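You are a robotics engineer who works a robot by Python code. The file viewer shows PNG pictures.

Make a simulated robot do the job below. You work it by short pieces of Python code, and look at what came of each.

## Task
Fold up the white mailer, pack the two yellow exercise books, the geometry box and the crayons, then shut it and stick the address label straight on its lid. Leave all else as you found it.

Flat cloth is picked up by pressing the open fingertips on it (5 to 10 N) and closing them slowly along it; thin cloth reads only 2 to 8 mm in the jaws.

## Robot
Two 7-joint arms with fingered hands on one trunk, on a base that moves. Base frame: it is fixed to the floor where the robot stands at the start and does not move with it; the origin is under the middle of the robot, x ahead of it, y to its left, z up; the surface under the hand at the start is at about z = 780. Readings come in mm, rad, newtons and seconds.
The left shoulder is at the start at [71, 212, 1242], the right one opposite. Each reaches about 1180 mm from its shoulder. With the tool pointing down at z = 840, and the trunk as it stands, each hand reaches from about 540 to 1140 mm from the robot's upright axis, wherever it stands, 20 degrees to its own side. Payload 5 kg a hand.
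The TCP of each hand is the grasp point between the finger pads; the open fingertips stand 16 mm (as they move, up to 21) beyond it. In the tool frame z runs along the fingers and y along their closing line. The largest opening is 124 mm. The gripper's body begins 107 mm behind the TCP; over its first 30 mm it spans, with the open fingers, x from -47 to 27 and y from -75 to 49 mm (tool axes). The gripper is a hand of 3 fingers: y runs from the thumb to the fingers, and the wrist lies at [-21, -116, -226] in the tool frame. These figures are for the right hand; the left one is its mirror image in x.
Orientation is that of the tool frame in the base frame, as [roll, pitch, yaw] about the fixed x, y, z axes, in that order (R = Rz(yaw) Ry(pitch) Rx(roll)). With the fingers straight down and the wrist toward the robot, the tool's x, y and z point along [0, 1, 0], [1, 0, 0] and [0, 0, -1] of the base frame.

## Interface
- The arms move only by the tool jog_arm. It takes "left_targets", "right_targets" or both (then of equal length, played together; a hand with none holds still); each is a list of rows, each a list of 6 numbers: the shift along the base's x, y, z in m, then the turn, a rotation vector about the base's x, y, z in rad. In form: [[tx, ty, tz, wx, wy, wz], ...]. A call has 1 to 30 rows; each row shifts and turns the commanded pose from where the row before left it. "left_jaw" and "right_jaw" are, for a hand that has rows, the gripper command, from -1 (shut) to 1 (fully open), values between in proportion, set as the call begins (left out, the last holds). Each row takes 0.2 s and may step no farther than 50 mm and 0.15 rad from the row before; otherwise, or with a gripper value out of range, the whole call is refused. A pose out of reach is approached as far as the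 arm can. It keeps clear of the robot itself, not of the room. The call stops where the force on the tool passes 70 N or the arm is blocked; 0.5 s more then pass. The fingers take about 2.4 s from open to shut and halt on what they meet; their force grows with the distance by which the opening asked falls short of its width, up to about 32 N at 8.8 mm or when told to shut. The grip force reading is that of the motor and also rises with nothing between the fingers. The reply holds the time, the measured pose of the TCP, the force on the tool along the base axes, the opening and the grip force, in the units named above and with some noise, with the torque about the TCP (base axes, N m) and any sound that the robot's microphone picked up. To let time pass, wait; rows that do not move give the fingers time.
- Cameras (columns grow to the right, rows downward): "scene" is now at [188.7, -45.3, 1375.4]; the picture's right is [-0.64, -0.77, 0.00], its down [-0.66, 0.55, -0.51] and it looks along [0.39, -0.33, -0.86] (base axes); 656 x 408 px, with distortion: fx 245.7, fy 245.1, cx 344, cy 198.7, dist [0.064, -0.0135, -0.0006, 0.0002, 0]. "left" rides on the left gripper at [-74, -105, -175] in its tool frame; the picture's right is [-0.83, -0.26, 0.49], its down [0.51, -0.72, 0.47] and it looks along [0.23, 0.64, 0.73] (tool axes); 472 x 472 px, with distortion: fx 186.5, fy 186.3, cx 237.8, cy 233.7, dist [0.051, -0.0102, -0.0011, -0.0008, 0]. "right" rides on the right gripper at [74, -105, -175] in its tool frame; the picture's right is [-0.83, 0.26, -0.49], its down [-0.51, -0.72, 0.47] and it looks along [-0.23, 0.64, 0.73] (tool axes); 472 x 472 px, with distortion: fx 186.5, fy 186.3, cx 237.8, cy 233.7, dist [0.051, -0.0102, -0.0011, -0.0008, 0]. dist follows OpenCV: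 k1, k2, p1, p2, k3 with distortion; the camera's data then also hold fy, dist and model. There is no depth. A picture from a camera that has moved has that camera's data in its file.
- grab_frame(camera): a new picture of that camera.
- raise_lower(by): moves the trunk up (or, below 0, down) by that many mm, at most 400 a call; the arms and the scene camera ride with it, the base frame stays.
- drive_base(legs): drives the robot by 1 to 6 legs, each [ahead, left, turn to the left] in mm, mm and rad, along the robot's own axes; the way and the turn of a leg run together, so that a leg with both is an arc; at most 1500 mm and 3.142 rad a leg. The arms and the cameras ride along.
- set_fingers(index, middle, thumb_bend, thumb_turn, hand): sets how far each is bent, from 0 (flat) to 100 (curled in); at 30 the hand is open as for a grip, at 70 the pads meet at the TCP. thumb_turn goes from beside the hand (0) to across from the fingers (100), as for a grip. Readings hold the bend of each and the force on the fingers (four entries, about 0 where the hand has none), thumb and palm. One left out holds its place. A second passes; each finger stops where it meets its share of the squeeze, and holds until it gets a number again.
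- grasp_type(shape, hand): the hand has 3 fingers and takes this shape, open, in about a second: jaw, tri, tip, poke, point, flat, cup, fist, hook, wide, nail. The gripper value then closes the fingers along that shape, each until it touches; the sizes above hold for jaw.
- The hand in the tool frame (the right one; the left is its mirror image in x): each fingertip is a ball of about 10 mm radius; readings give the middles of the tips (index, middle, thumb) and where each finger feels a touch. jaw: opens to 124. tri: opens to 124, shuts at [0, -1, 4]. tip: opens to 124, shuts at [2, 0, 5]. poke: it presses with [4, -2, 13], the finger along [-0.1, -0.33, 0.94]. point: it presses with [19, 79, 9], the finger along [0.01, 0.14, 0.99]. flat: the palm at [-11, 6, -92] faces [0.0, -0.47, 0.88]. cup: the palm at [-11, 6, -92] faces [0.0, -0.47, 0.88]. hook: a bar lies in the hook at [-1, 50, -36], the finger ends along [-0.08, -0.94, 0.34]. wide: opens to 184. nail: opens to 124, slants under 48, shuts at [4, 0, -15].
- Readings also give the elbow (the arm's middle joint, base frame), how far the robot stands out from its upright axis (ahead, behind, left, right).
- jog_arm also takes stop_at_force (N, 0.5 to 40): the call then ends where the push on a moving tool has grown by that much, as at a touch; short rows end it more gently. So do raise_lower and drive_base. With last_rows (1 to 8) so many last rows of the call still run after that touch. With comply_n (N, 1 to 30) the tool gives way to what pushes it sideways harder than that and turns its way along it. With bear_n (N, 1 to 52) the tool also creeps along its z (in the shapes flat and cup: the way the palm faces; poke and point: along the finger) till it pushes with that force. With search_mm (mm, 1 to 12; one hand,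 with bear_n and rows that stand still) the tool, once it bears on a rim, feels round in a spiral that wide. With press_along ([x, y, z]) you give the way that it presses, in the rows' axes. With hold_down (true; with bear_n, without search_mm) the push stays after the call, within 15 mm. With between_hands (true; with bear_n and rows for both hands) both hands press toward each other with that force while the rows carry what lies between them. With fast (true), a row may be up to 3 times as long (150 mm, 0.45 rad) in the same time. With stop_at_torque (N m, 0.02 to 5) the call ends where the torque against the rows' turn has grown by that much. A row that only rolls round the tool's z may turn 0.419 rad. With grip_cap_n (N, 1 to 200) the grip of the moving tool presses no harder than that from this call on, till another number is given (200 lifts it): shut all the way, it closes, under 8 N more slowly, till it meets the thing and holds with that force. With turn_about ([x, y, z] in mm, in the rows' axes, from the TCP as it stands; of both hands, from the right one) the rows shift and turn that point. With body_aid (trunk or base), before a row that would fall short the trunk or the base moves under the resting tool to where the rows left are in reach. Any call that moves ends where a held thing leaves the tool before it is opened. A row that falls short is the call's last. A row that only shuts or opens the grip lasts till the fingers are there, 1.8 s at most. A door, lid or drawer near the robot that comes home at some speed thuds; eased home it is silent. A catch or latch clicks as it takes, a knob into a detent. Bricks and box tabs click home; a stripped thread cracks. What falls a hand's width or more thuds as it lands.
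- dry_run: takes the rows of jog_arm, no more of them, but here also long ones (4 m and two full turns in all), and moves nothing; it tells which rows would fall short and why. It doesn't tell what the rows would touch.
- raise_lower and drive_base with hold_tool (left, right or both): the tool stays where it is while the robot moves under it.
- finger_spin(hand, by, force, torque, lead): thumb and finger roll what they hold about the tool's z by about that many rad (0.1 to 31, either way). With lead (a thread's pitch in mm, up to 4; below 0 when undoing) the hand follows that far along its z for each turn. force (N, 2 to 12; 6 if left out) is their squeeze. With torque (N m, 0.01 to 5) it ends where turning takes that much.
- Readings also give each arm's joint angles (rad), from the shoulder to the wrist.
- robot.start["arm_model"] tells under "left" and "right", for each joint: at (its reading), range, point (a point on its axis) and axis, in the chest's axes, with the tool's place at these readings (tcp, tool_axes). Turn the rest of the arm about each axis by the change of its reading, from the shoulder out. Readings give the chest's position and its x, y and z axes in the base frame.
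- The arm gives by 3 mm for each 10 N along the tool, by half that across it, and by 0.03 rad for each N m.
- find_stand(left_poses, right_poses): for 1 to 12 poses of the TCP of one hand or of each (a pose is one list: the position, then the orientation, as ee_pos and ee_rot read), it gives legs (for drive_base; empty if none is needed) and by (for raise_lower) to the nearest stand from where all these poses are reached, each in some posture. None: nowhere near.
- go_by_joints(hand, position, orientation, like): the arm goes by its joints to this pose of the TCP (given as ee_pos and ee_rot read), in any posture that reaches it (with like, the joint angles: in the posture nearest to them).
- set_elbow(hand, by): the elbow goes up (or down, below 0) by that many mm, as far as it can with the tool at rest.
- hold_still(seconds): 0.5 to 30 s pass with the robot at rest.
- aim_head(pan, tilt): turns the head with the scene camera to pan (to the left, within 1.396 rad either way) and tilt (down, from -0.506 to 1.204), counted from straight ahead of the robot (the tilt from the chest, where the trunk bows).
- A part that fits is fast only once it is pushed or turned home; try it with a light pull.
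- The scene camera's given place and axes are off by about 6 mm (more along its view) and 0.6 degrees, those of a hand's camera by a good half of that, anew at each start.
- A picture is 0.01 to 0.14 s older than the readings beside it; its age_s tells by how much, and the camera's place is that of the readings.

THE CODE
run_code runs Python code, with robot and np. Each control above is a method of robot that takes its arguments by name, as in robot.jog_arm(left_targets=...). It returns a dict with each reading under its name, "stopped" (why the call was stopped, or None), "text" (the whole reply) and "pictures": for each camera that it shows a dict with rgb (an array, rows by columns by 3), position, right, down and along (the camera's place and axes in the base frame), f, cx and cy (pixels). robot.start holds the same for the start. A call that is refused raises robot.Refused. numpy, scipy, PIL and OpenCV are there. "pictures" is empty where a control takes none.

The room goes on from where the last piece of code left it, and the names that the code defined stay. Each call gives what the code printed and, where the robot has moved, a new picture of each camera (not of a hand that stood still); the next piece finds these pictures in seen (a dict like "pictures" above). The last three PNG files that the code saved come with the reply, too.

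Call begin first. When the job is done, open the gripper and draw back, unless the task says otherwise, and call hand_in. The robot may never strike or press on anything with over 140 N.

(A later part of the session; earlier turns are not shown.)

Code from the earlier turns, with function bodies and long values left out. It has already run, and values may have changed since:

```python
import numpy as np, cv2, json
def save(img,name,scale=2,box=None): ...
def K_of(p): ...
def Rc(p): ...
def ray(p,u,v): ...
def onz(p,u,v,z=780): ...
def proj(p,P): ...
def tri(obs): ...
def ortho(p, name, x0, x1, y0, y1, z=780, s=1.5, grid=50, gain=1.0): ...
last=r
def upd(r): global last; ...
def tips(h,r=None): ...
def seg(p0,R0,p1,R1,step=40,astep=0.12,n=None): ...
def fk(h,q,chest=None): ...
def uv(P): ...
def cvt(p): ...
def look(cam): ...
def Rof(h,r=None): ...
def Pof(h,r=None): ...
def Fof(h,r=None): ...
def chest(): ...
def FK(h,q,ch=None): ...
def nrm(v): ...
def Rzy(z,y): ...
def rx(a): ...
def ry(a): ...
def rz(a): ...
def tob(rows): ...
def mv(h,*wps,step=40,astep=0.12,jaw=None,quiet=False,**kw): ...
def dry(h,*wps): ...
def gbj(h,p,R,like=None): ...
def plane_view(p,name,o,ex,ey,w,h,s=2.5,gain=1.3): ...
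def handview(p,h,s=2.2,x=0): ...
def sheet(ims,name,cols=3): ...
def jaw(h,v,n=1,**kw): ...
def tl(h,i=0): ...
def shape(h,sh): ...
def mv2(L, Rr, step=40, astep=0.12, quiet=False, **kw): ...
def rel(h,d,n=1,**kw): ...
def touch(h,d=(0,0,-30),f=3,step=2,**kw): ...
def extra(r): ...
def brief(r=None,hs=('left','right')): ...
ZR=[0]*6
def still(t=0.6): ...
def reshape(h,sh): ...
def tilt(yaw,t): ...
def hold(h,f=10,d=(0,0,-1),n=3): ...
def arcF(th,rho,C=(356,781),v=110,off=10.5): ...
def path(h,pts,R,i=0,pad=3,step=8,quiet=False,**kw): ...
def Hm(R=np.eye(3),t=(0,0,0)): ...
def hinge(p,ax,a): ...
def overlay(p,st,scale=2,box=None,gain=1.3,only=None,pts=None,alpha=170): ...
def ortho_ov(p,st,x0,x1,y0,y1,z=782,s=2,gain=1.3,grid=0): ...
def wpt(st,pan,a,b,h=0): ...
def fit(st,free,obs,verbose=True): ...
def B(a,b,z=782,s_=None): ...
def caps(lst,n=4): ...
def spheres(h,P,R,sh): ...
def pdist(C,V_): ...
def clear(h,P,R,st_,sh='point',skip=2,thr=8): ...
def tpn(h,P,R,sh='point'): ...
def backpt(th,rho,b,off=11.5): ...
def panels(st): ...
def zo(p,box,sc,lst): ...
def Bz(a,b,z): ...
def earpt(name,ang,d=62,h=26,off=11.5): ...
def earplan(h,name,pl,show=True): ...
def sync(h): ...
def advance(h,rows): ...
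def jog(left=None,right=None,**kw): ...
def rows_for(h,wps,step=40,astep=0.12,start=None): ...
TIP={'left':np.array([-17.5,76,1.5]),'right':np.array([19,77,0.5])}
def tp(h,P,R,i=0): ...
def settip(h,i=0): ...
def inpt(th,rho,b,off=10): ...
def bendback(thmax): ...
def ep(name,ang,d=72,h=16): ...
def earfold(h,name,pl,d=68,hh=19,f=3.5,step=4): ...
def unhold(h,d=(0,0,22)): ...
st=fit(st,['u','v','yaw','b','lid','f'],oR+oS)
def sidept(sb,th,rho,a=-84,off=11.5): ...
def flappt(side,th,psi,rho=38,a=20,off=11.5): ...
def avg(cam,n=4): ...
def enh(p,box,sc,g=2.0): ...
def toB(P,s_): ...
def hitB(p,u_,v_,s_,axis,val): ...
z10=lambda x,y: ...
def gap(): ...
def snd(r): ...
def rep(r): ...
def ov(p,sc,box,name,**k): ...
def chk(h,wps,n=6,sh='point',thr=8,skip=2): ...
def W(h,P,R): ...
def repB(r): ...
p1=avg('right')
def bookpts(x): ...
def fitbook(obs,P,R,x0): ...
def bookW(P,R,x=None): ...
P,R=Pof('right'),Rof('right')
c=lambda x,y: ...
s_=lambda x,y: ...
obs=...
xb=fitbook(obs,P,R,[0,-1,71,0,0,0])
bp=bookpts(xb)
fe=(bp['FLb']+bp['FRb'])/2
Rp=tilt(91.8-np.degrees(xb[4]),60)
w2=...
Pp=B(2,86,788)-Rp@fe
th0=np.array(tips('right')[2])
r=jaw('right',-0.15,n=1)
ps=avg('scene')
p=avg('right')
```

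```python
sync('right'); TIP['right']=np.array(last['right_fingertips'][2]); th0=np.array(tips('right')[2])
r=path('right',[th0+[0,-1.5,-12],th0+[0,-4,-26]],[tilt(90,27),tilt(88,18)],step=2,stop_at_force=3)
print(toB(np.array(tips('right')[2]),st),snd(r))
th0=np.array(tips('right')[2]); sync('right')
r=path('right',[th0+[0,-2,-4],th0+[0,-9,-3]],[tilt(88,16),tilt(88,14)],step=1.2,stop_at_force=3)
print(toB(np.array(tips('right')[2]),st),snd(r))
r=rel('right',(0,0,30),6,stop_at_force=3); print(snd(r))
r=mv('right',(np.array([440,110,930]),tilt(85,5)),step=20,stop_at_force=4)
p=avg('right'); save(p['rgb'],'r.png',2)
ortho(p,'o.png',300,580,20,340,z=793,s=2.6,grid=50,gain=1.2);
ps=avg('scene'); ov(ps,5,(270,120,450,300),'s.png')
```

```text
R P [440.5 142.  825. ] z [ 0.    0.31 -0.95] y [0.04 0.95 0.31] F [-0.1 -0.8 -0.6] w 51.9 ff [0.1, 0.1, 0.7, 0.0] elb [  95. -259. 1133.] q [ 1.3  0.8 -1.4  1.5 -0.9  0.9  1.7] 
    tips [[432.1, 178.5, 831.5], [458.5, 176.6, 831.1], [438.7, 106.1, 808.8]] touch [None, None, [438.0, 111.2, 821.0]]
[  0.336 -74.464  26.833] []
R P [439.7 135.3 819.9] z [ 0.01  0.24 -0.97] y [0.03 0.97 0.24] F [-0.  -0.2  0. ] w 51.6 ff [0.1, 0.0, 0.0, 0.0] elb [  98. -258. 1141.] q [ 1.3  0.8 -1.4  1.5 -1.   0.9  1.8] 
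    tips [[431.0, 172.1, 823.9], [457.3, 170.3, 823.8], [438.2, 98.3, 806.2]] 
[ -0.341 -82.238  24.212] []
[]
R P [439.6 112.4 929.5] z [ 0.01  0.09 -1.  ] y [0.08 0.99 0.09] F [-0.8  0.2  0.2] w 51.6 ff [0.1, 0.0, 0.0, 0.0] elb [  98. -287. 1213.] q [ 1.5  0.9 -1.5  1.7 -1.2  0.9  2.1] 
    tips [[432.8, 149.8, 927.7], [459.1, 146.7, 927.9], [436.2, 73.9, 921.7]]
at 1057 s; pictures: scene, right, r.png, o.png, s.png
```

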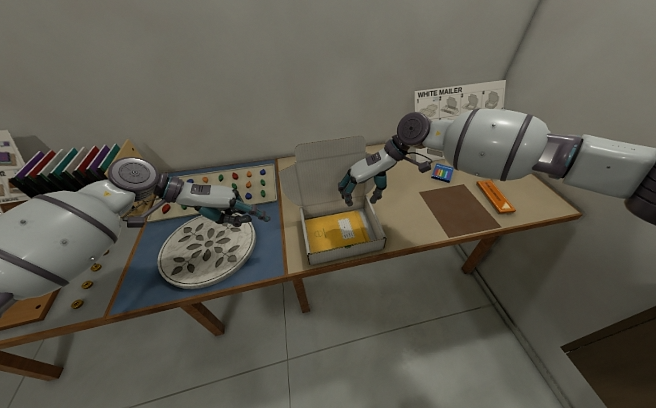

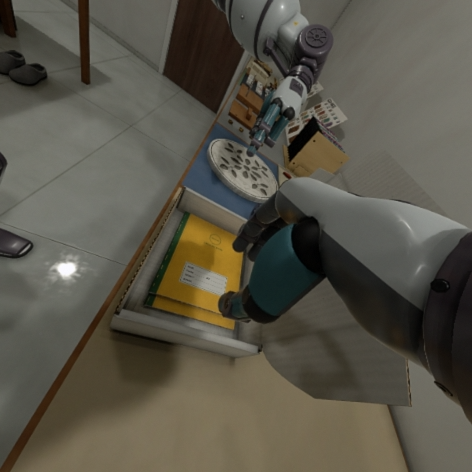

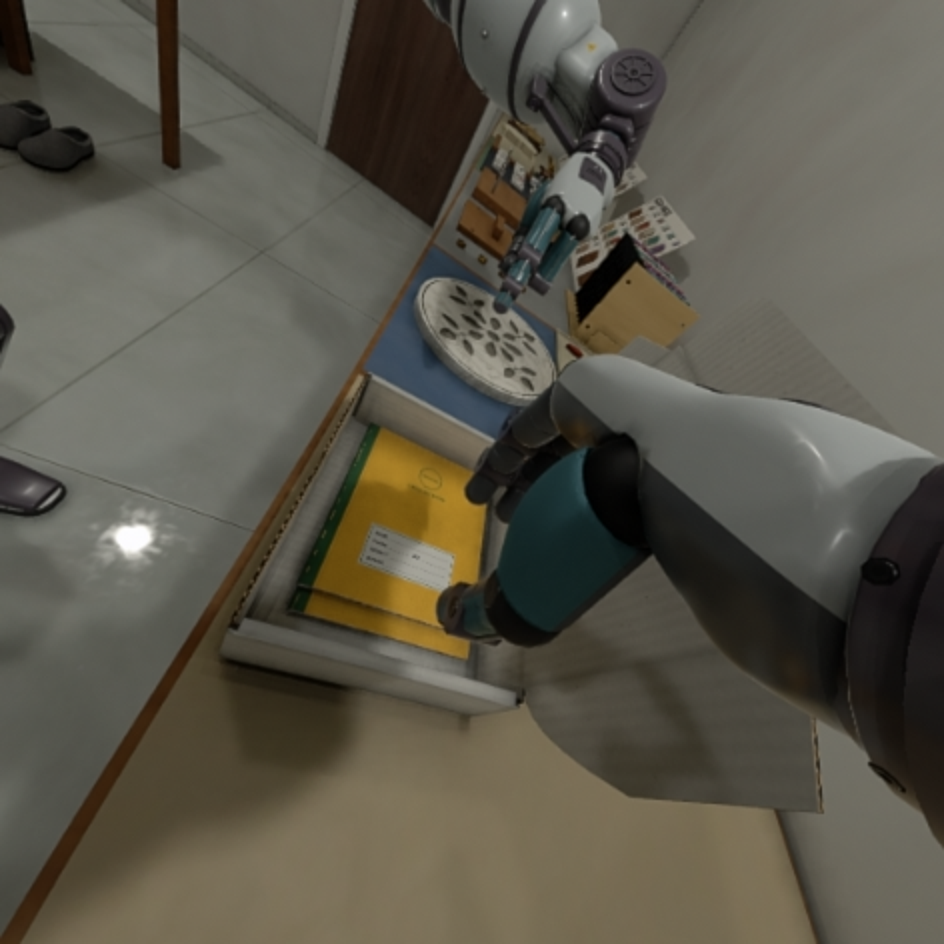

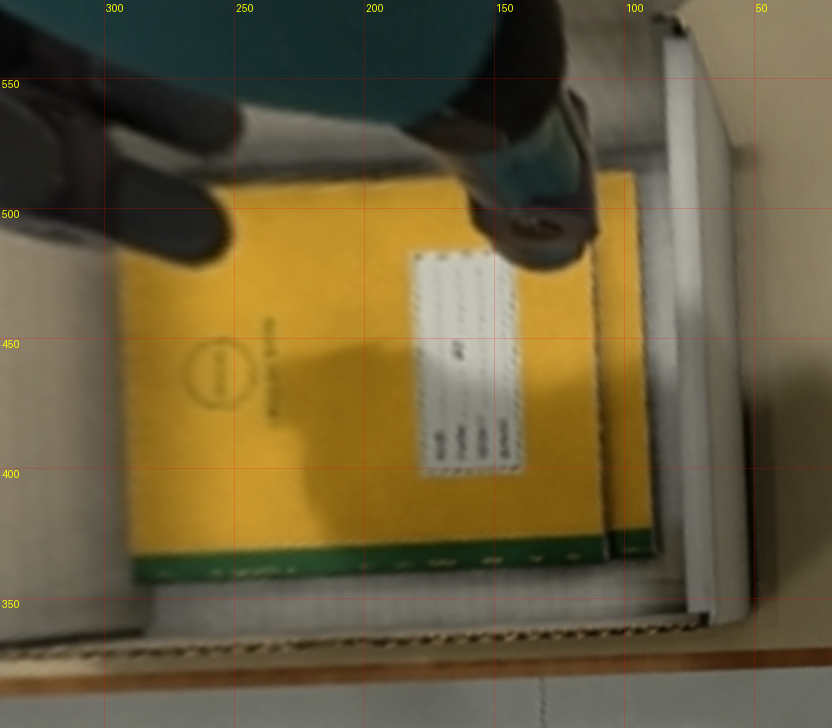

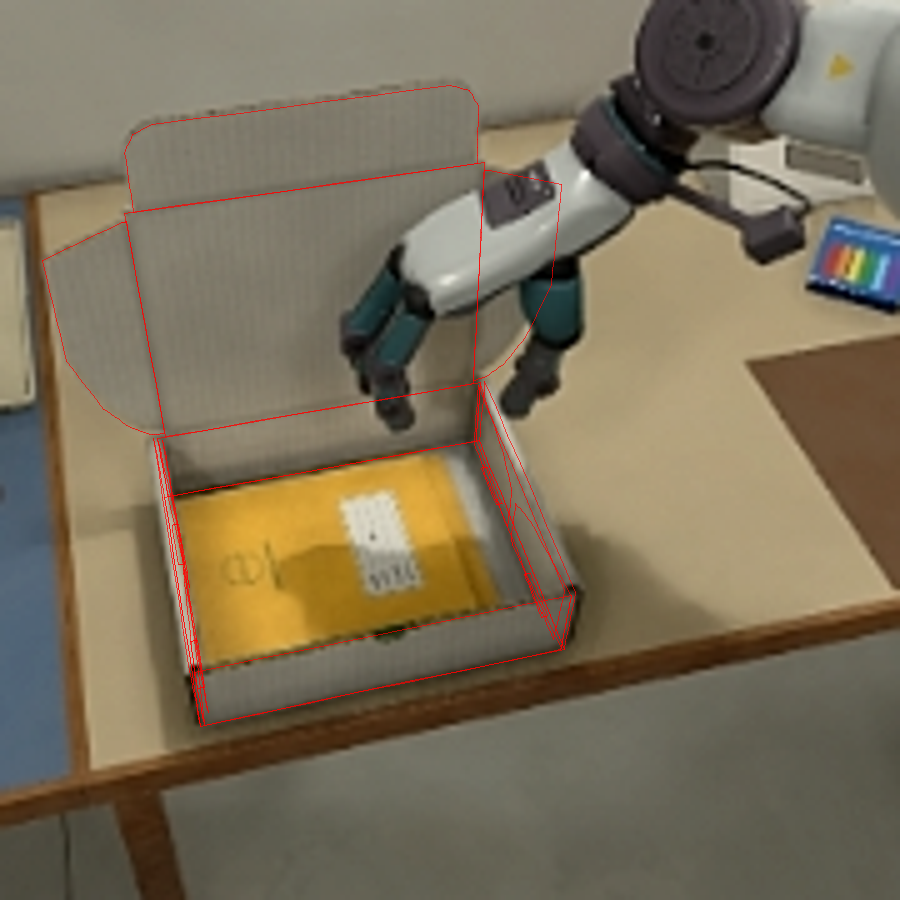

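```python
st.update(u=436.5,v=179.5,yaw=2.0)
sync('right')
r=mv('right',(np.array([470,-20,960]),tilt(65,5)),(np.array([500,-170,980]),tilt(40,8)),step=30,stop_at_force=8)
r=gbj('right',np.array([500,-230,980]),tilt(10,5),like=[0.6,0.8,-0.1,1.6,0.9,-1.0,0.1]); sync('right'); brief(hs=('right',))
R15=tilt(-88,16); sync('left'); settip('left')
wl=[W('left',B(0,60,930),R15),W('left',B(0,-44,900),R15),W('left',B(0,-44,812),R15)]
r=mv('left',*wl[:2],step=25,stop_at_force=6,quiet=True); print(r['stopped'])
r=mv('left',wl[2],step=12,stop_at_force=3,quiet=True); print(r['stopped'])
r=touch('left',(0,0,-14),f=2.5)
r=jog(left=[ZR]*4,bear_n=8,press_along=[0,0,-1])
r=jog(left=[[0,-0.003,0,0,0,0]]*8+[ZR]*2,bear_n=8,press_along=[0,0,-1]); brief(hs=('left',))
r=unhold('left',(0,0,20)); sync('left')
r=path('left',[B(0,-66,905),B(-5,60,935),B(-10,215,935)],R15,step=25,stop_at_force=6,quiet=True); print(r['stopped'])
ps=avg('scene'); ov(ps,5,(270,120,450,300),'s.png')
```

```text
R P [ 500.2 -172.9  980.2] z [ 0.11  0.09 -0.99] y [0.76 0.63 0.14] F [0.5 0.1 0.1] w 51.6 ff [0.0, 0.0, 0.0, 0.1] elb [ -25. -367. 1267.] q [ 1.6  1.3 -1.4  1.5 -1.2  0.7  2.5] 
    tips [[522.1, -141.8, 980.6], [538.3, -162.6, 980.4], [470.7, -197.1, 970.3]] 
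R P [ 500.7 -229.7  980.6] z [ 0.09  0.02 -1.  ] y [0.98 0.17 0.09] F [-0.4 -0.2 -0.1] w 51.5 ff [0.0, 0.1, 0.0, 0.1] elb [ -54. -307. 1070.] q [ 0.7  0.9 -0.1  1.6  1.  -1.2 -0. ] 
    tips [[535.1, -213.7, 979.0], [538.7, -239.9, 978.9], [462.5, -236.0, 972.7]] 
R P [ 500.7 -229.7  980.6] z [ 0.09  0.02 -1.  ] y [0.98 0.17 0.09] F [-0.4 -0.2 -0.1] w 51.5 ff [0.0, 0.1, 0.0, 0.1] elb [ -54. -307. 1070.] q [ 0.7  0.9 -0.1  1.6  1.  -1.2 -0. ] 
    tips [[535.1, -213.7, 979.0], [538.7, -239.9, 978.9], [462.5, -236.0, 972.7]] 
None
None
STOPPED: stopped in row 7 (left hand): the force on the tool changed by as much as was asked; the commanded pose now li
L P [454.1 211.1 781.6] z [ 0.01 -0.28 -0.96] y [ 0.03 -0.96  0.28] F [-0.7 -0.1  3.3] w 0.1 ff [2.2, 0.0, 0.1, 0.1] elb [ 128.  670. 1012.] q [ 1.1  0.4 -1.1  1.4 -1.5  0.9  2.1] 
    tips [[439.4, 135.3, 803.0], [467.2, 239.7, 845.2], [432.1, 183.9, 822.0]] touch [[438.9, 136.2, 795.2], None, None]
L P [455.  186.6 778.6] z [ 0.01 -0.29 -0.96] y [ 0.03 -0.95  0.3 ] F [0.  2.5 7.5] w 0.0 ff [6.8, 0.0, 0.0, 0.1] elb [ 137.  651. 1008.] q [ 1.1  0.4 -1.1  1.3 -1.5  0.9  2.1] 
    tips [[438.6, 111.8, 802.0], [468.2, 216.3, 841.7], [433.2, 160.1, 819.5]] touch [[438.6, 112.5, 794.0], None, None]
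None
at 1112 s; pictures: scene, right, left, s.png
```

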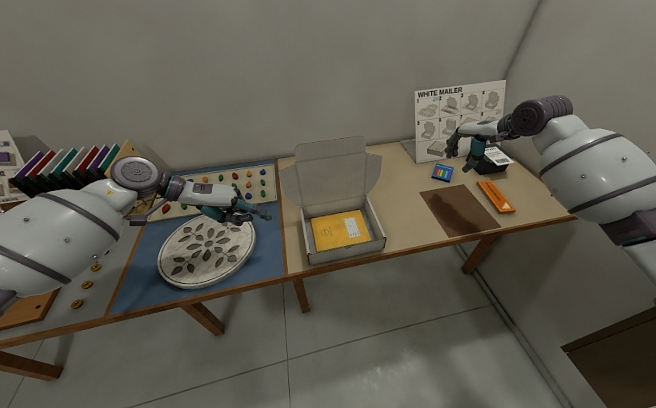

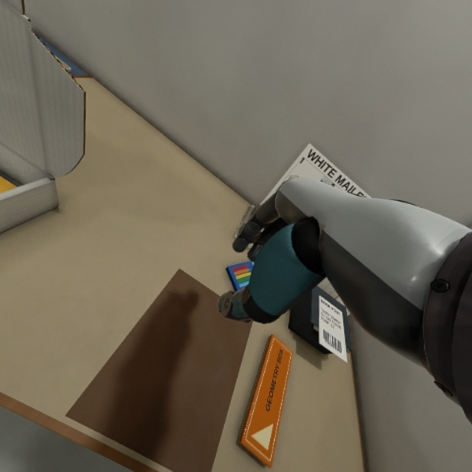

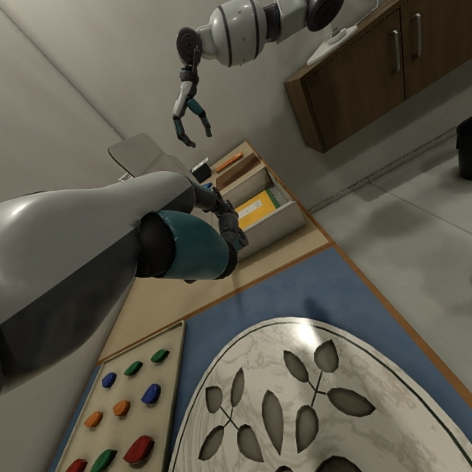

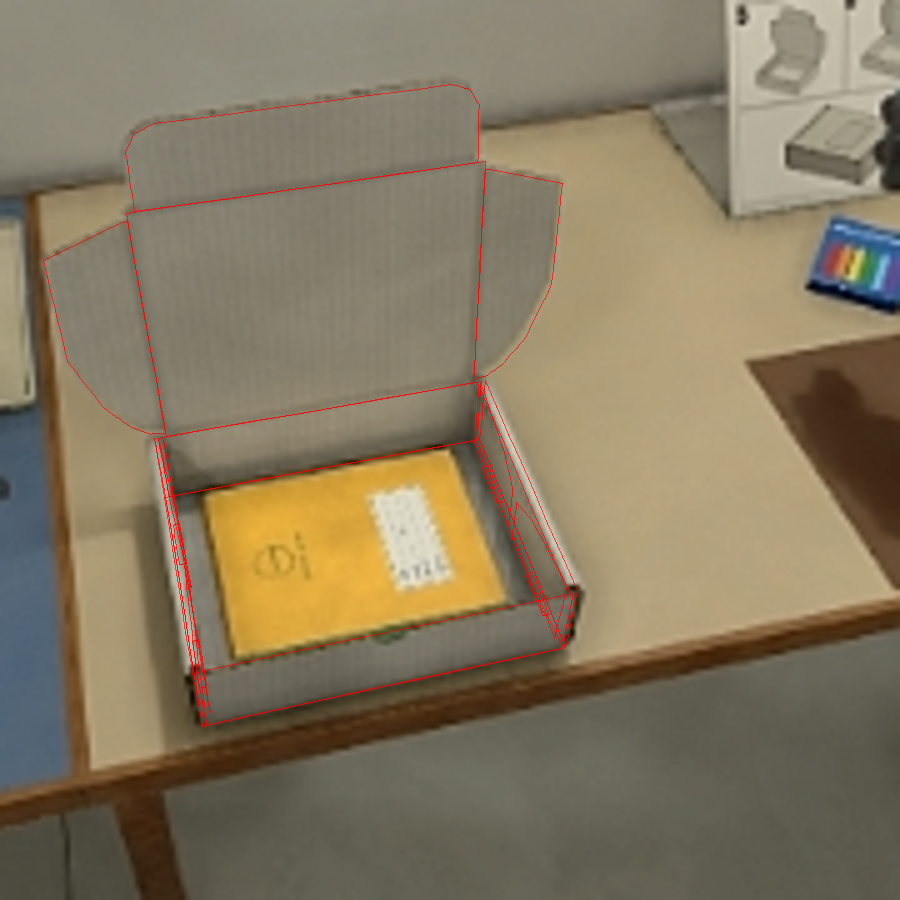

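```python
pA=avg('right')
wr=[(np.array([500,-290,960]),tilt(-45,3)),(np.array([485,-420,900]),tilt(-94,0))]
dry('right',*wr)
r=mv('right',wr[0],step=30,jaw=0.5,stop_at_force=8)
r=mv('right',wr[1],step=25,stop_at_force=6); still(0.5)
pB=avg('right'); save(pB['rgb'],'r.png',2)
ortho(pA,'oa.png',370,630,-570,-370,z=800,s=3.5,grid=20,gain=1.2);
ortho(pB,'ob.png',370,630,-570,-370,z=800,s=3.5,grid=20,gain=1.2);
```

```text
every row is in reach
R P [ 500.8 -290.5  959.1] z [ 0.04 -0.04 -1.  ] y [ 0.7  -0.71  0.05] F [ 0.2 -0.   0.3] w 94.5 ff [0.0, 0.0, 0.0, 0.0] elb [ -22. -263. 1031.] q [ 0.8  0.8 -0.2  1.7  0.3 -1.5  0.9] 
    tips [[546.4, -324.8, 956.0], [528.5, -341.6, 957.0], [461.4, -249.9, 952.5]] 
R P [ 484.  -419.6  899.2] z [-0. -0. -1.] y [-0.07 -1.    0.  ] F [ 0.  -0.3 -0.2] w 94.5 ff [0.1, 0.1, 0.0, 0.0] elb [  46. -222. 1032.] q [ 0.9  0.7 -0.1  1.2 -0.  -1.7  1.4] 
    tips [[488.3, -476.3, 893.4], [463.9, -474.0, 894.4], [488.6, -363.0, 895.4]]
at 1122 s; pictures: scene, right, r.png, oa.png, ob.png
```

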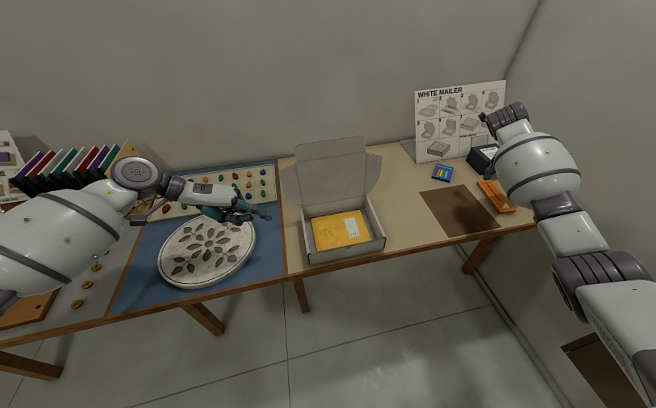

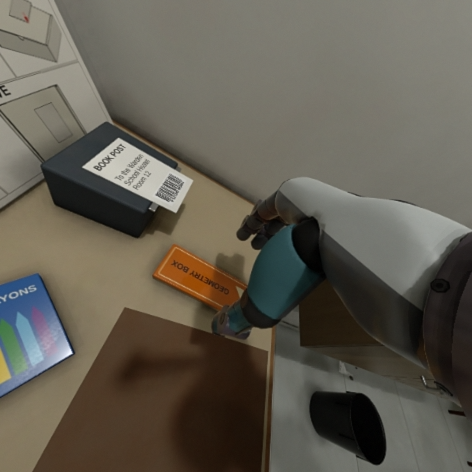

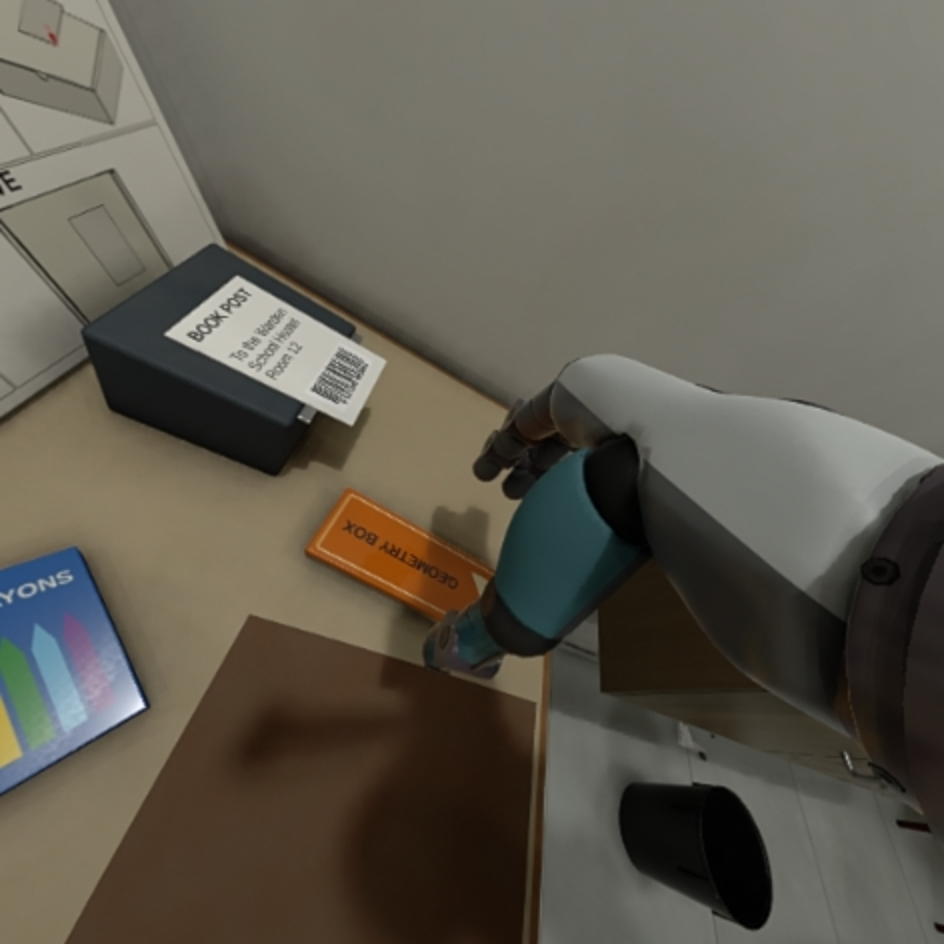

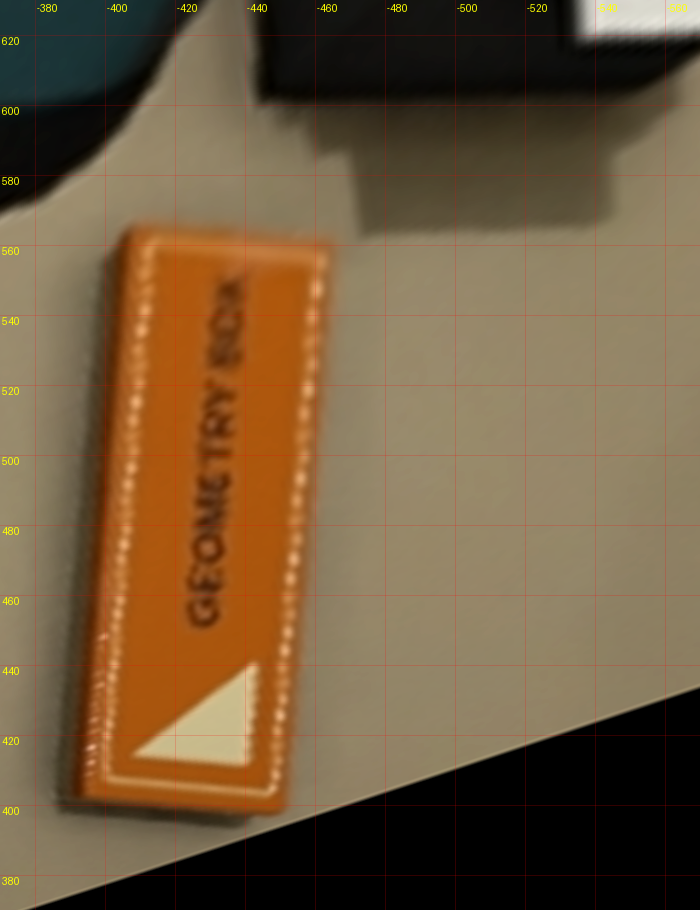

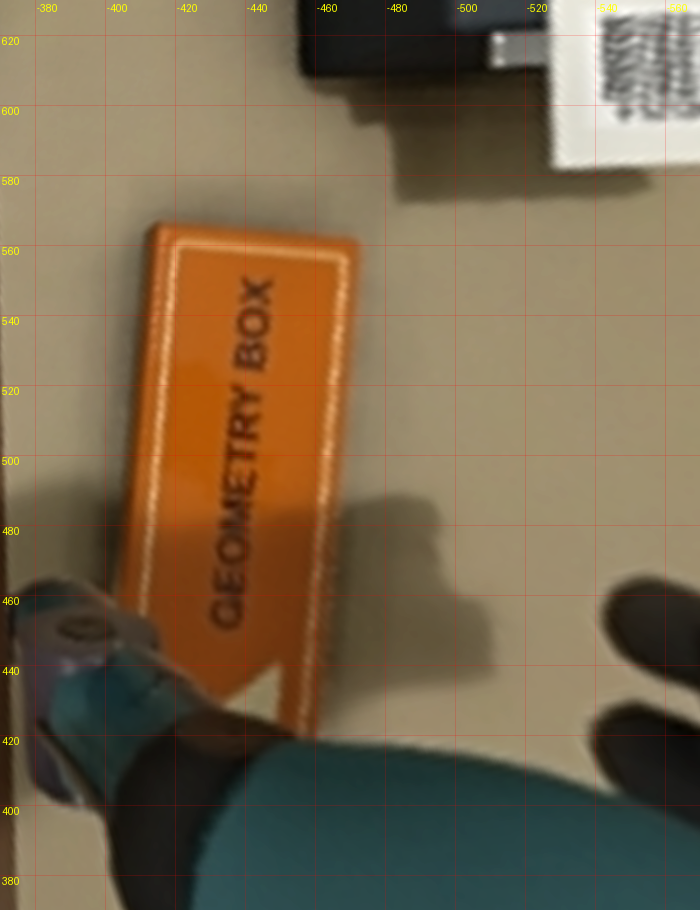

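```python
sync('right')
Rg=tilt(-95,0.5); G=np.array([483.5,-436.5,799])
r=mv('right',(G+[0,0,35],Rg),step=15,stop_at_force=4,quiet=True); print(r['stopped'])
r=mv('right',(G,Rg),step=4,stop_at_force=3)
r=jaw('right',-1,n=4,grip_cap_n=14); still(0.8); brief(hs=('right',)); print(last['right_grasp_force'],last['right_touch'])
```

```text
None
R P [ 485.7 -436.4  798.6] z [-0.01 -0.01 -1.  ] y [-0.09 -1.    0.01] F [ 0.3 -0.1  0.2] w 94.5 ff [0.1, 0.0, 0.1, 0.1] elb [  44. -205. 1018.] q [ 0.9  0.6 -0.1  1.  -0.  -1.6  1.4] 
    tips [[489.0, -493.1, 793.1], [464.7, -490.4, 794.3], [491.2, -379.9, 794.4]] 
R P [ 485.6 -436.4  798.6] z [-0.   -0.01 -1.  ] y [-0.09 -1.    0.01] F [-0.1 -0.1  0.2] w 52.8 ff [9.5, 4.2, 13.6, 0.0] elb [  44. -205. 1018.] q [ 0.9  0.6 -0.1  1.  -0.  -1.6  1.4] 
    tips [[490.9, -471.6, 793.9], [468.0, -469.2, 793.9], [489.7, -395.9, 794.7]] touch [[492.7, -464.1, 793.7], [469.0, -461.9, 795.3], [488.6, -404.2, 794.2]]
14.1 [[9.4, 26.9, 5.1], [-14.4, 26.8, 3.6], [0.2, -32.4, 4.1]]
at 1130 s; pictures: scene, right
```

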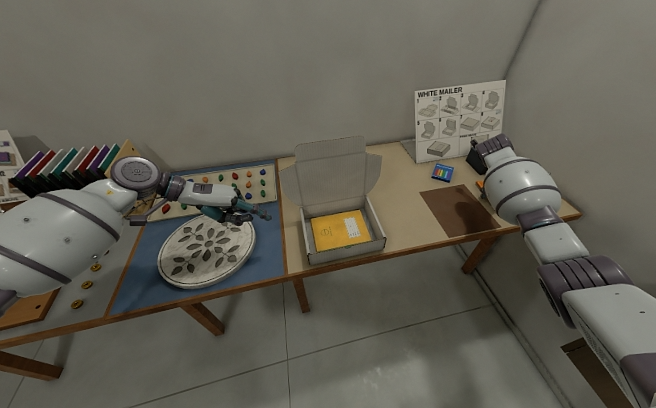

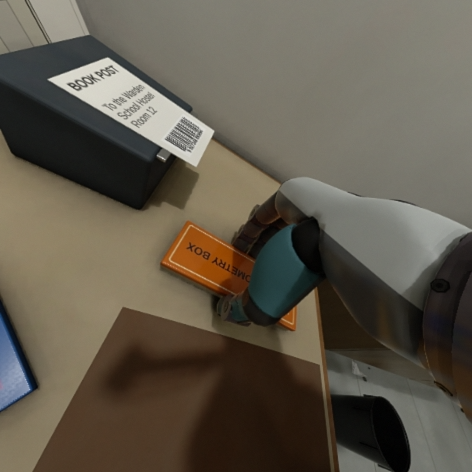

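```python
pC=avg('right'); sync('right')
r=rel('right',(-3,4,24),4,stop_at_force=5); still(0.5); brief(hs=('right',))
Rp=tilt(2,0.5); Pp=B(12,4,813)
wr=[(np.array([470,-380,900]),Rg),(np.array([450,-200,915]),tilt(-50,0.5)),(np.array([430,20,915]),tilt(-5,0.5)),(Pp+[-8,0,95],Rp)]
dry('right',*wr)
r=mv('right',*wr[:2],step=22,astep=0.08,stop_at_force=6)
if not r['stopped']: r=mv('right',*wr[2:],step=22,astep=0.08,stop_at_force=6)
still(0.5); p=avg('right'); save(p['rgb'],'r.png',2)
ps=avg('scene'); ov(ps,5,(270,120,450,300),'s.png')
```

```text
R P [ 481.5 -434.5  822.7] z [-0.   -0.01 -1.  ] y [-0.09 -1.    0.01] F [-0.1  0.3 -1.2] w 52.9 ff [9.5, 4.1, 13.4, 0.0] elb [  41. -210. 1020.] q [ 0.9  0.7 -0.1  1.1 -0.  -1.6  1.4] 
    tips [[486.7, -469.7, 818.0], [463.8, -467.3, 818.0], [485.1, -393.5, 817.9]] touch [[488.0, -461.7, 818.0], [463.9, -460.1, 818.7], [484.4, -401.7, 819.4]]
every row is in reach
R P [ 450.  -200.9  914.7] z [ 0.01 -0.01 -1.  ] y [ 0.64 -0.77  0.01] F [ 0.8  0.2 -1.6] w 52.1 ff [9.4, 3.8, 13.3, 0.0] elb [ -46. -235.  992.] q [ 0.7  0.7 -0.2  1.8  0.2 -1.7  1.1] 
    tips [[478.6, -222.2, 910.5], [460.6, -236.6, 910.0], [423.8, -169.3, 909.8]] touch [[473.2, -217.1, 909.5], [455.7, -231.3, 909.4], [428.6, -175.5, 910.4]]
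R P [437.8 183.1 908.6] z [ 0.01  0.   -1.  ] y [1.   0.03 0.01] F [ 1.2 -0.9 -0.7] w 51.6 ff [9.5, 4.1, 13.6, 0.0] elb [  30. -119.  948.] q [ 0.8  0.5 -0.6  2.   0.3 -1.6  0.7] 
    tips [[472.1, 193.6, 904.3], [472.1, 168.3, 904.2], [396.6, 181.8, 903.8]] touch [[464.6, 193.3, 904.0], [465.2, 168.5, 903.6], [405.3, 181.1, 904.4]]
at 1160 s; pictures: scene, right, r.png, s.png
```

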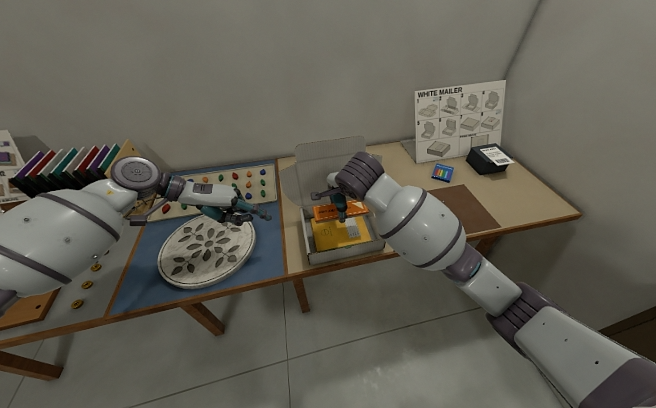

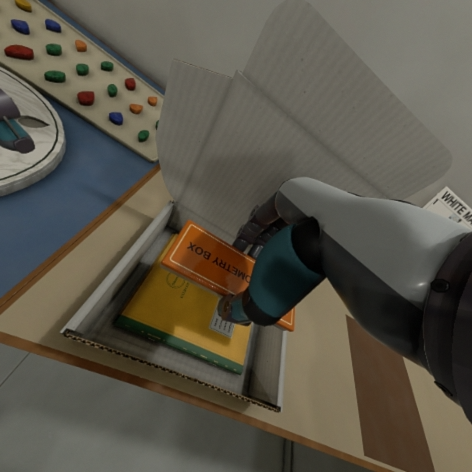

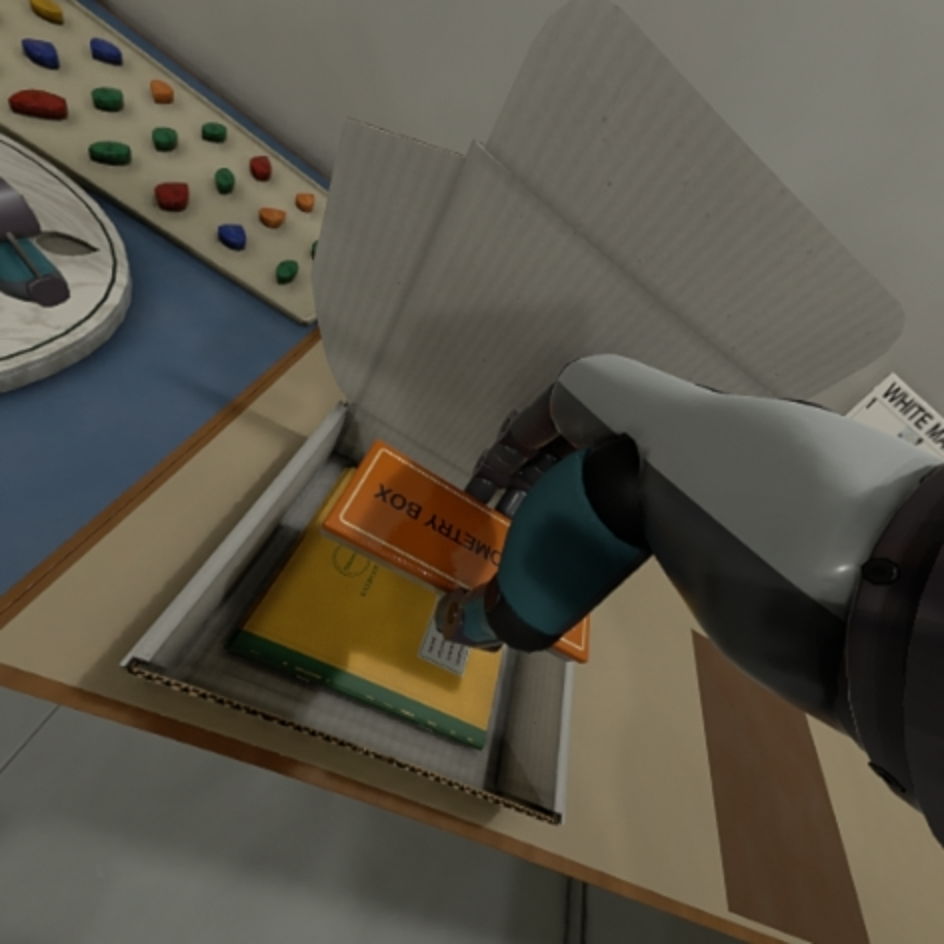

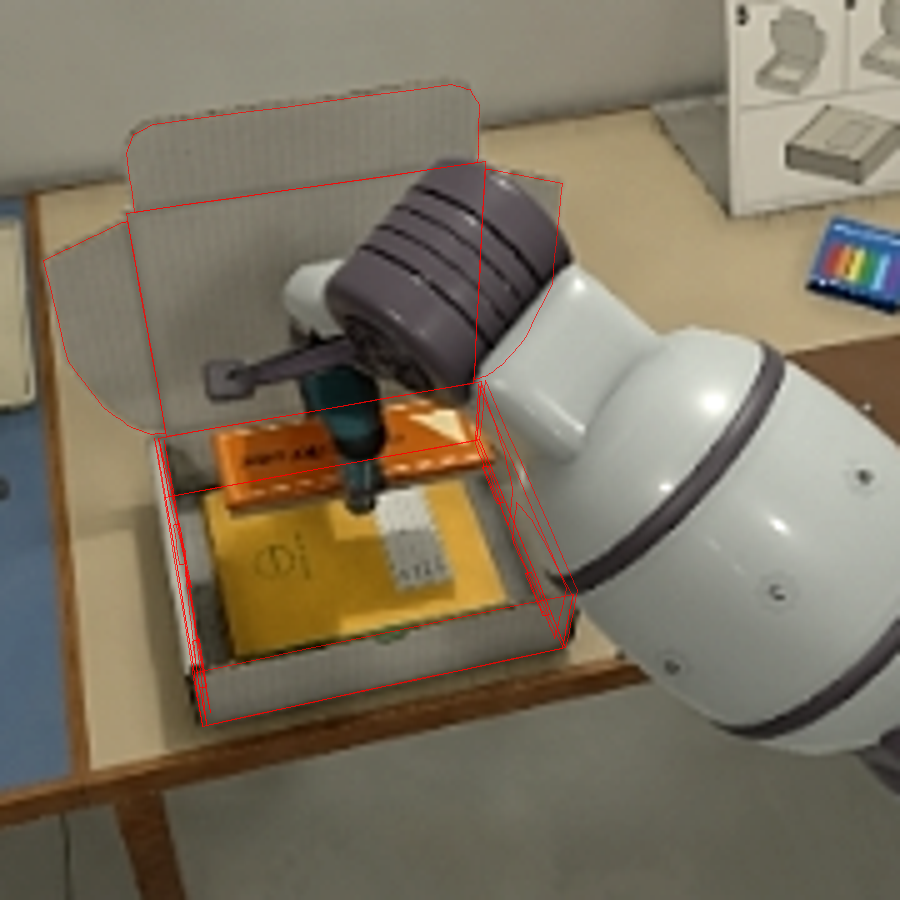

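```python
sync('right')
Pp=B(16,4,813)
r=mv('right',(Pp+[0,0,14],Rp),step=10,stop_at_force=3,quiet=True); print(r['stopped'])
r=mv('right',(Pp+[0,0,-3],Rp),step=2,stop_at_force=3); print(snd(r))
r=jaw('right',0.08,n=2); still(0.5); brief(hs=('right',))
r=rel('right',(-2,0,45),6,stop_at_force=3)
p=avg('right'); save(p['rgb'],'r.png',2)
ortho(p,'o.png',300,580,20,340,z=812,s=2.6,grid=50,gain=1.2);
```

```text
None
STOPPED: stopped in row 9 (right hand): the force on the tool changed by as much as was asked; the commanded pose now l
R P [453.5 184.2 812.8] z [ 0.01  0.   -1.  ] y [1.   0.03 0.01] F [-0.1 -0.4  2. ] w 51.4 ff [9.3, 4.1, 13.4, 0.0] elb [   4. -116.  929.] q [ 0.7  0.5 -0.6  1.9  0.2 -1.4  0.7] 
    tips [[487.8, 194.7, 808.4], [487.8, 169.4, 808.4], [412.2, 184.0, 808.6]] touch [[480.7, 194.0, 808.0], [479.9, 169.6, 808.3], [421.2, 184.0, 808.1]]
[]
R P [453.3 184.3 812.6] z [ 0.01  0.   -1.  ] y [1.   0.03 0.01] F [-1.5 -0.2 -0.2] w 67.3 ff [0.0, 1.5, 0.0, 0.1] elb [   4. -113.  928.] q [ 0.7  0.5 -0.6  1.9  0.2 -1.4  0.7] 
    tips [[495.3, 194.6, 807.5], [497.2, 170.1, 809.3], [408.7, 182.8, 808.3]] touch [None, [534.0, 170.3, 856.4], None]
at 1171 s; pictures: scene, right, r.png, o.png
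```

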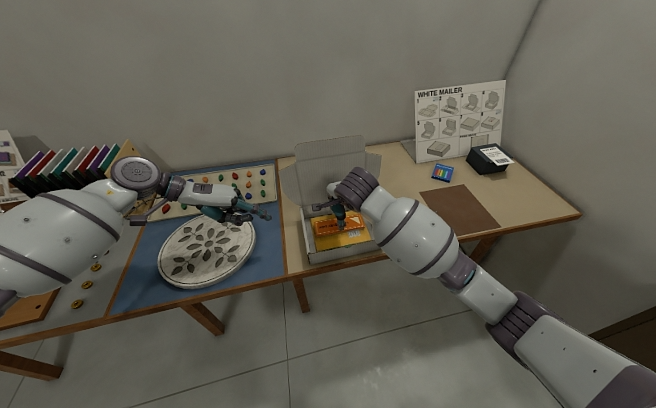

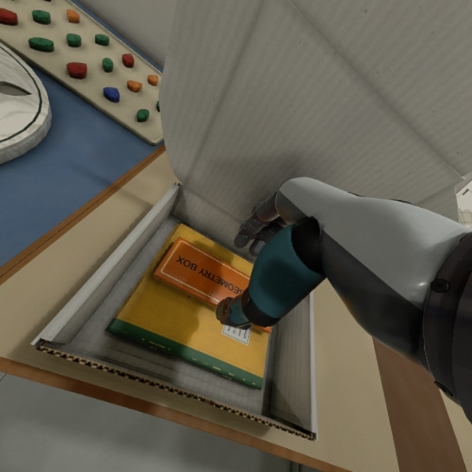

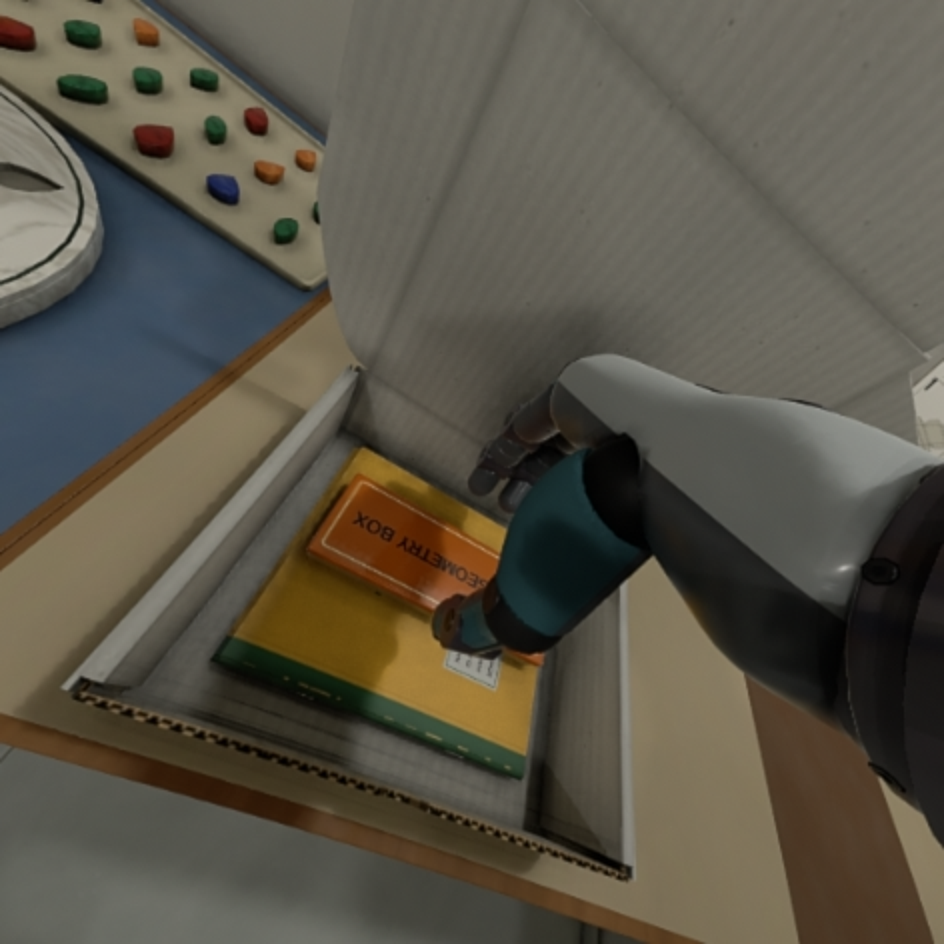

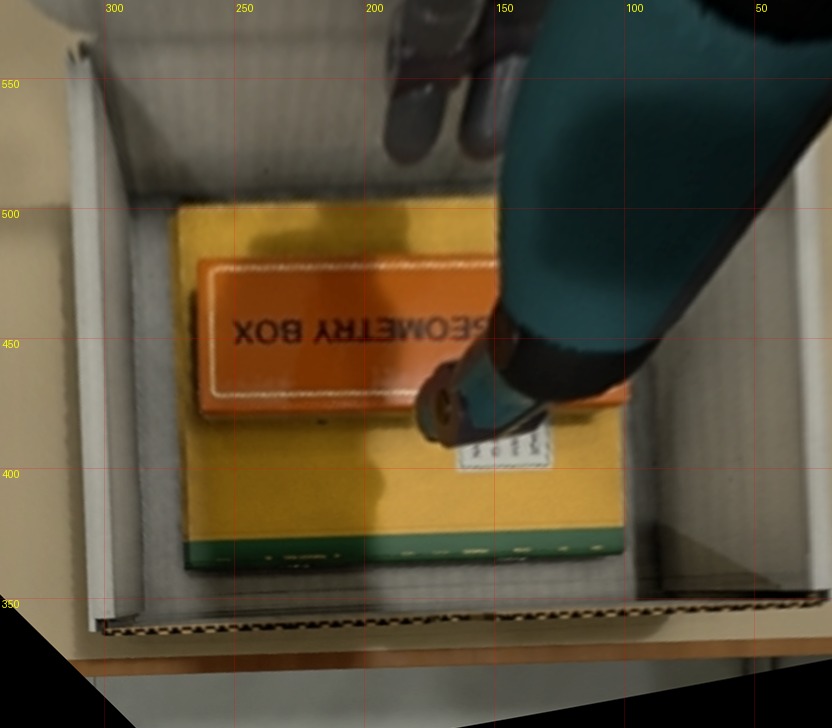

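```python
r=rel('right',(-40,0,10),3,stop_at_force=4)
r=jaw('right',-0.95,n=3); still(0.5); sync('right')
Rq=tilt(1.5,6)
r=mv('right',(np.array([394,185,850]),Rq),step=10,stop_at_force=3,quiet=True)
r=mv('right',(np.array([394,185,815]),Rq),step=5,stop_at_force=3)
r=mv('right',(np.array([424,186,815]),Rq),step=3,stop_at_force=4)
r=mv('right',(np.array([416,186,830]),Rq),(np.array([410,186,875]),Rq),step=10,stop_at_force=4,quiet=True)
p=avg('right'); ortho(p,'o.png',300,580,20,340,z=812,s=2.6,grid=50,gain=1.2);
```

```text
R P [394.4 183.7 814.4] z [ 0.1  -0.   -0.99] y [0.99 0.03 0.1 ] F [-0.2  0.3  1.3] w 3.9 ff [0.0, 1.5, 0.0, 0.0] elb [ -51. -138.  915.] q [ 0.6  0.5 -0.7  2.   0.1 -1.3  0.8] 
    tips [[405.3, 192.3, 812.5], [406.1, 167.7, 811.8], [381.9, 182.9, 808.7]] touch [None, [421.8, 168.6, 812.0], None]
R P [422.7 185.2 813.1] z [ 0.1  -0.   -0.99] y [0.99 0.03 0.1 ] F [-0.4  0.2  1.6] w 2.6 ff [0.1, 0.6, 0.1, 0.1] elb [ -34. -126.  918.] q [ 0.6  0.5 -0.6  2.   0.1 -1.3  0.7] 
    tips [[433.5, 193.8, 811.2], [434.6, 169.7, 809.1], [410.2, 184.3, 807.4]] touch [None, [452.8, 170.8, 811.3], None]
at 1185 s; pictures: scene, right, o.png
```

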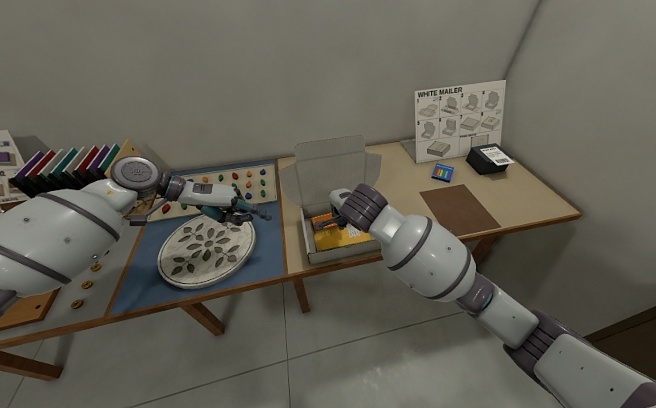

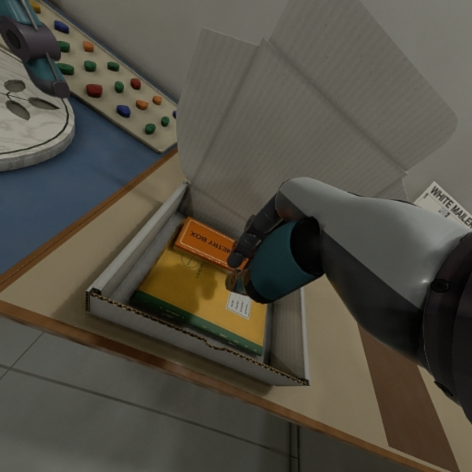

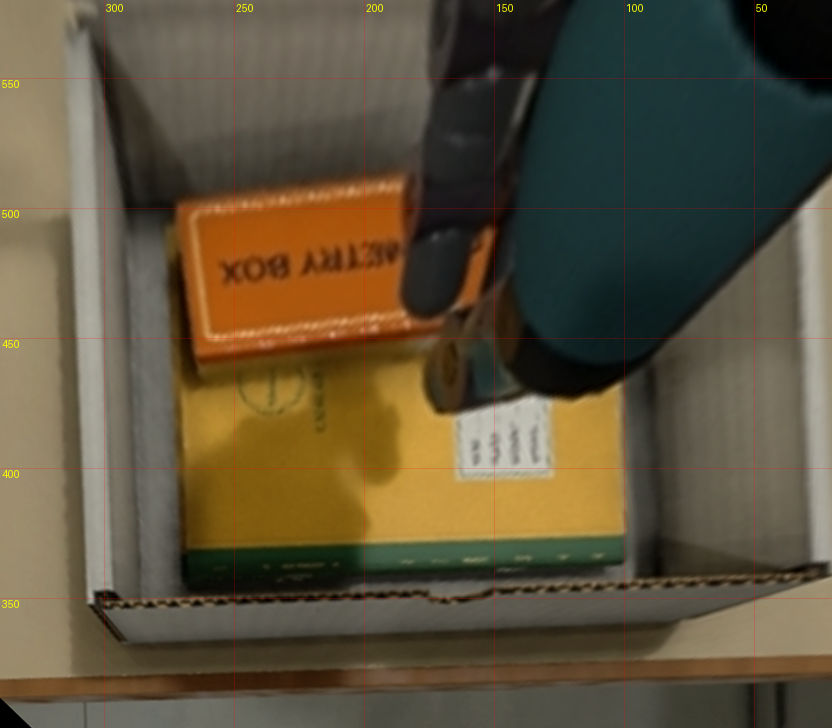

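```python
r=mv('right',(np.array([404,240,860]),Rq),step=15,stop_at_force=3,quiet=True)
r=mv('right',(np.array([404,240,815]),Rq),step=6,stop_at_force=3,quiet=True); print(r['stopped'])
r=mv('right',(np.array([421.5,240.5,815]),Rq),step=2,stop_at_force=4)
r=mv('right',(np.array([414,240,830]),Rq),(np.array([405,180,910]),Rq),step=12,stop_at_force=4,quiet=True)
p=avg('right'); ortho(p,'o.png',300,580,20,340,z=812,s=2.6,grid=50,gain=1.2);
wr=[(np.array([430,-60,930]),tilt(0,3)),(np.array([560,-280,910]),tilt(-20,0)),(np.array([640,-330,900]),tilt(-38,0))]
dry('right',*wr)
r=mv('right',*wr,step=30,jaw=1,stop_at_force=8); still(0.5)
pD=avg('right'); ortho(pD,'oc.png',570,740,-400,-230,z=797,s=5,grid=20,gain=1.2); ortho(p1,'od.png',570,740,-400,-230,z=797,s=5,grid=20,gain=1.2);
```

```text
None
R P [419.9 239.6 812.8] z [ 0.1   0.   -0.99] y [0.99 0.03 0.1 ] F [ 0.  -0.9  0.1] w 3.3 ff [0.0, 0.4, 0.0, 0.0] elb [-15. -89. 909.] q [ 0.7  0.4 -0.7  1.9  0.  -1.4  0.8] 
    tips [[430.7, 248.2, 810.9], [431.8, 224.2, 808.8], [407.4, 238.8, 807.1]] touch [None, [449.9, 225.4, 810.6], None]
every row is in reach
R P [ 638.2 -330.2  897.7] z [-0.  0. -1.] y [ 0.79 -0.61 -0.  ] F [-0.1  0.3 -0.8] w 123.0 ff [0.0, 0.0, 0.0, 0.1] elb [  98. -209. 1074.] q [ 1.1  0.7 -0.3  1.   0.4 -1.2  0.6] 
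    tips [[699.4, -365.9, 894.0], [684.5, -387.0, 892.5], [581.0, -286.1, 896.0]]
at 1222 s; pictures: scene, right, o.png, oc.png, od.png
```

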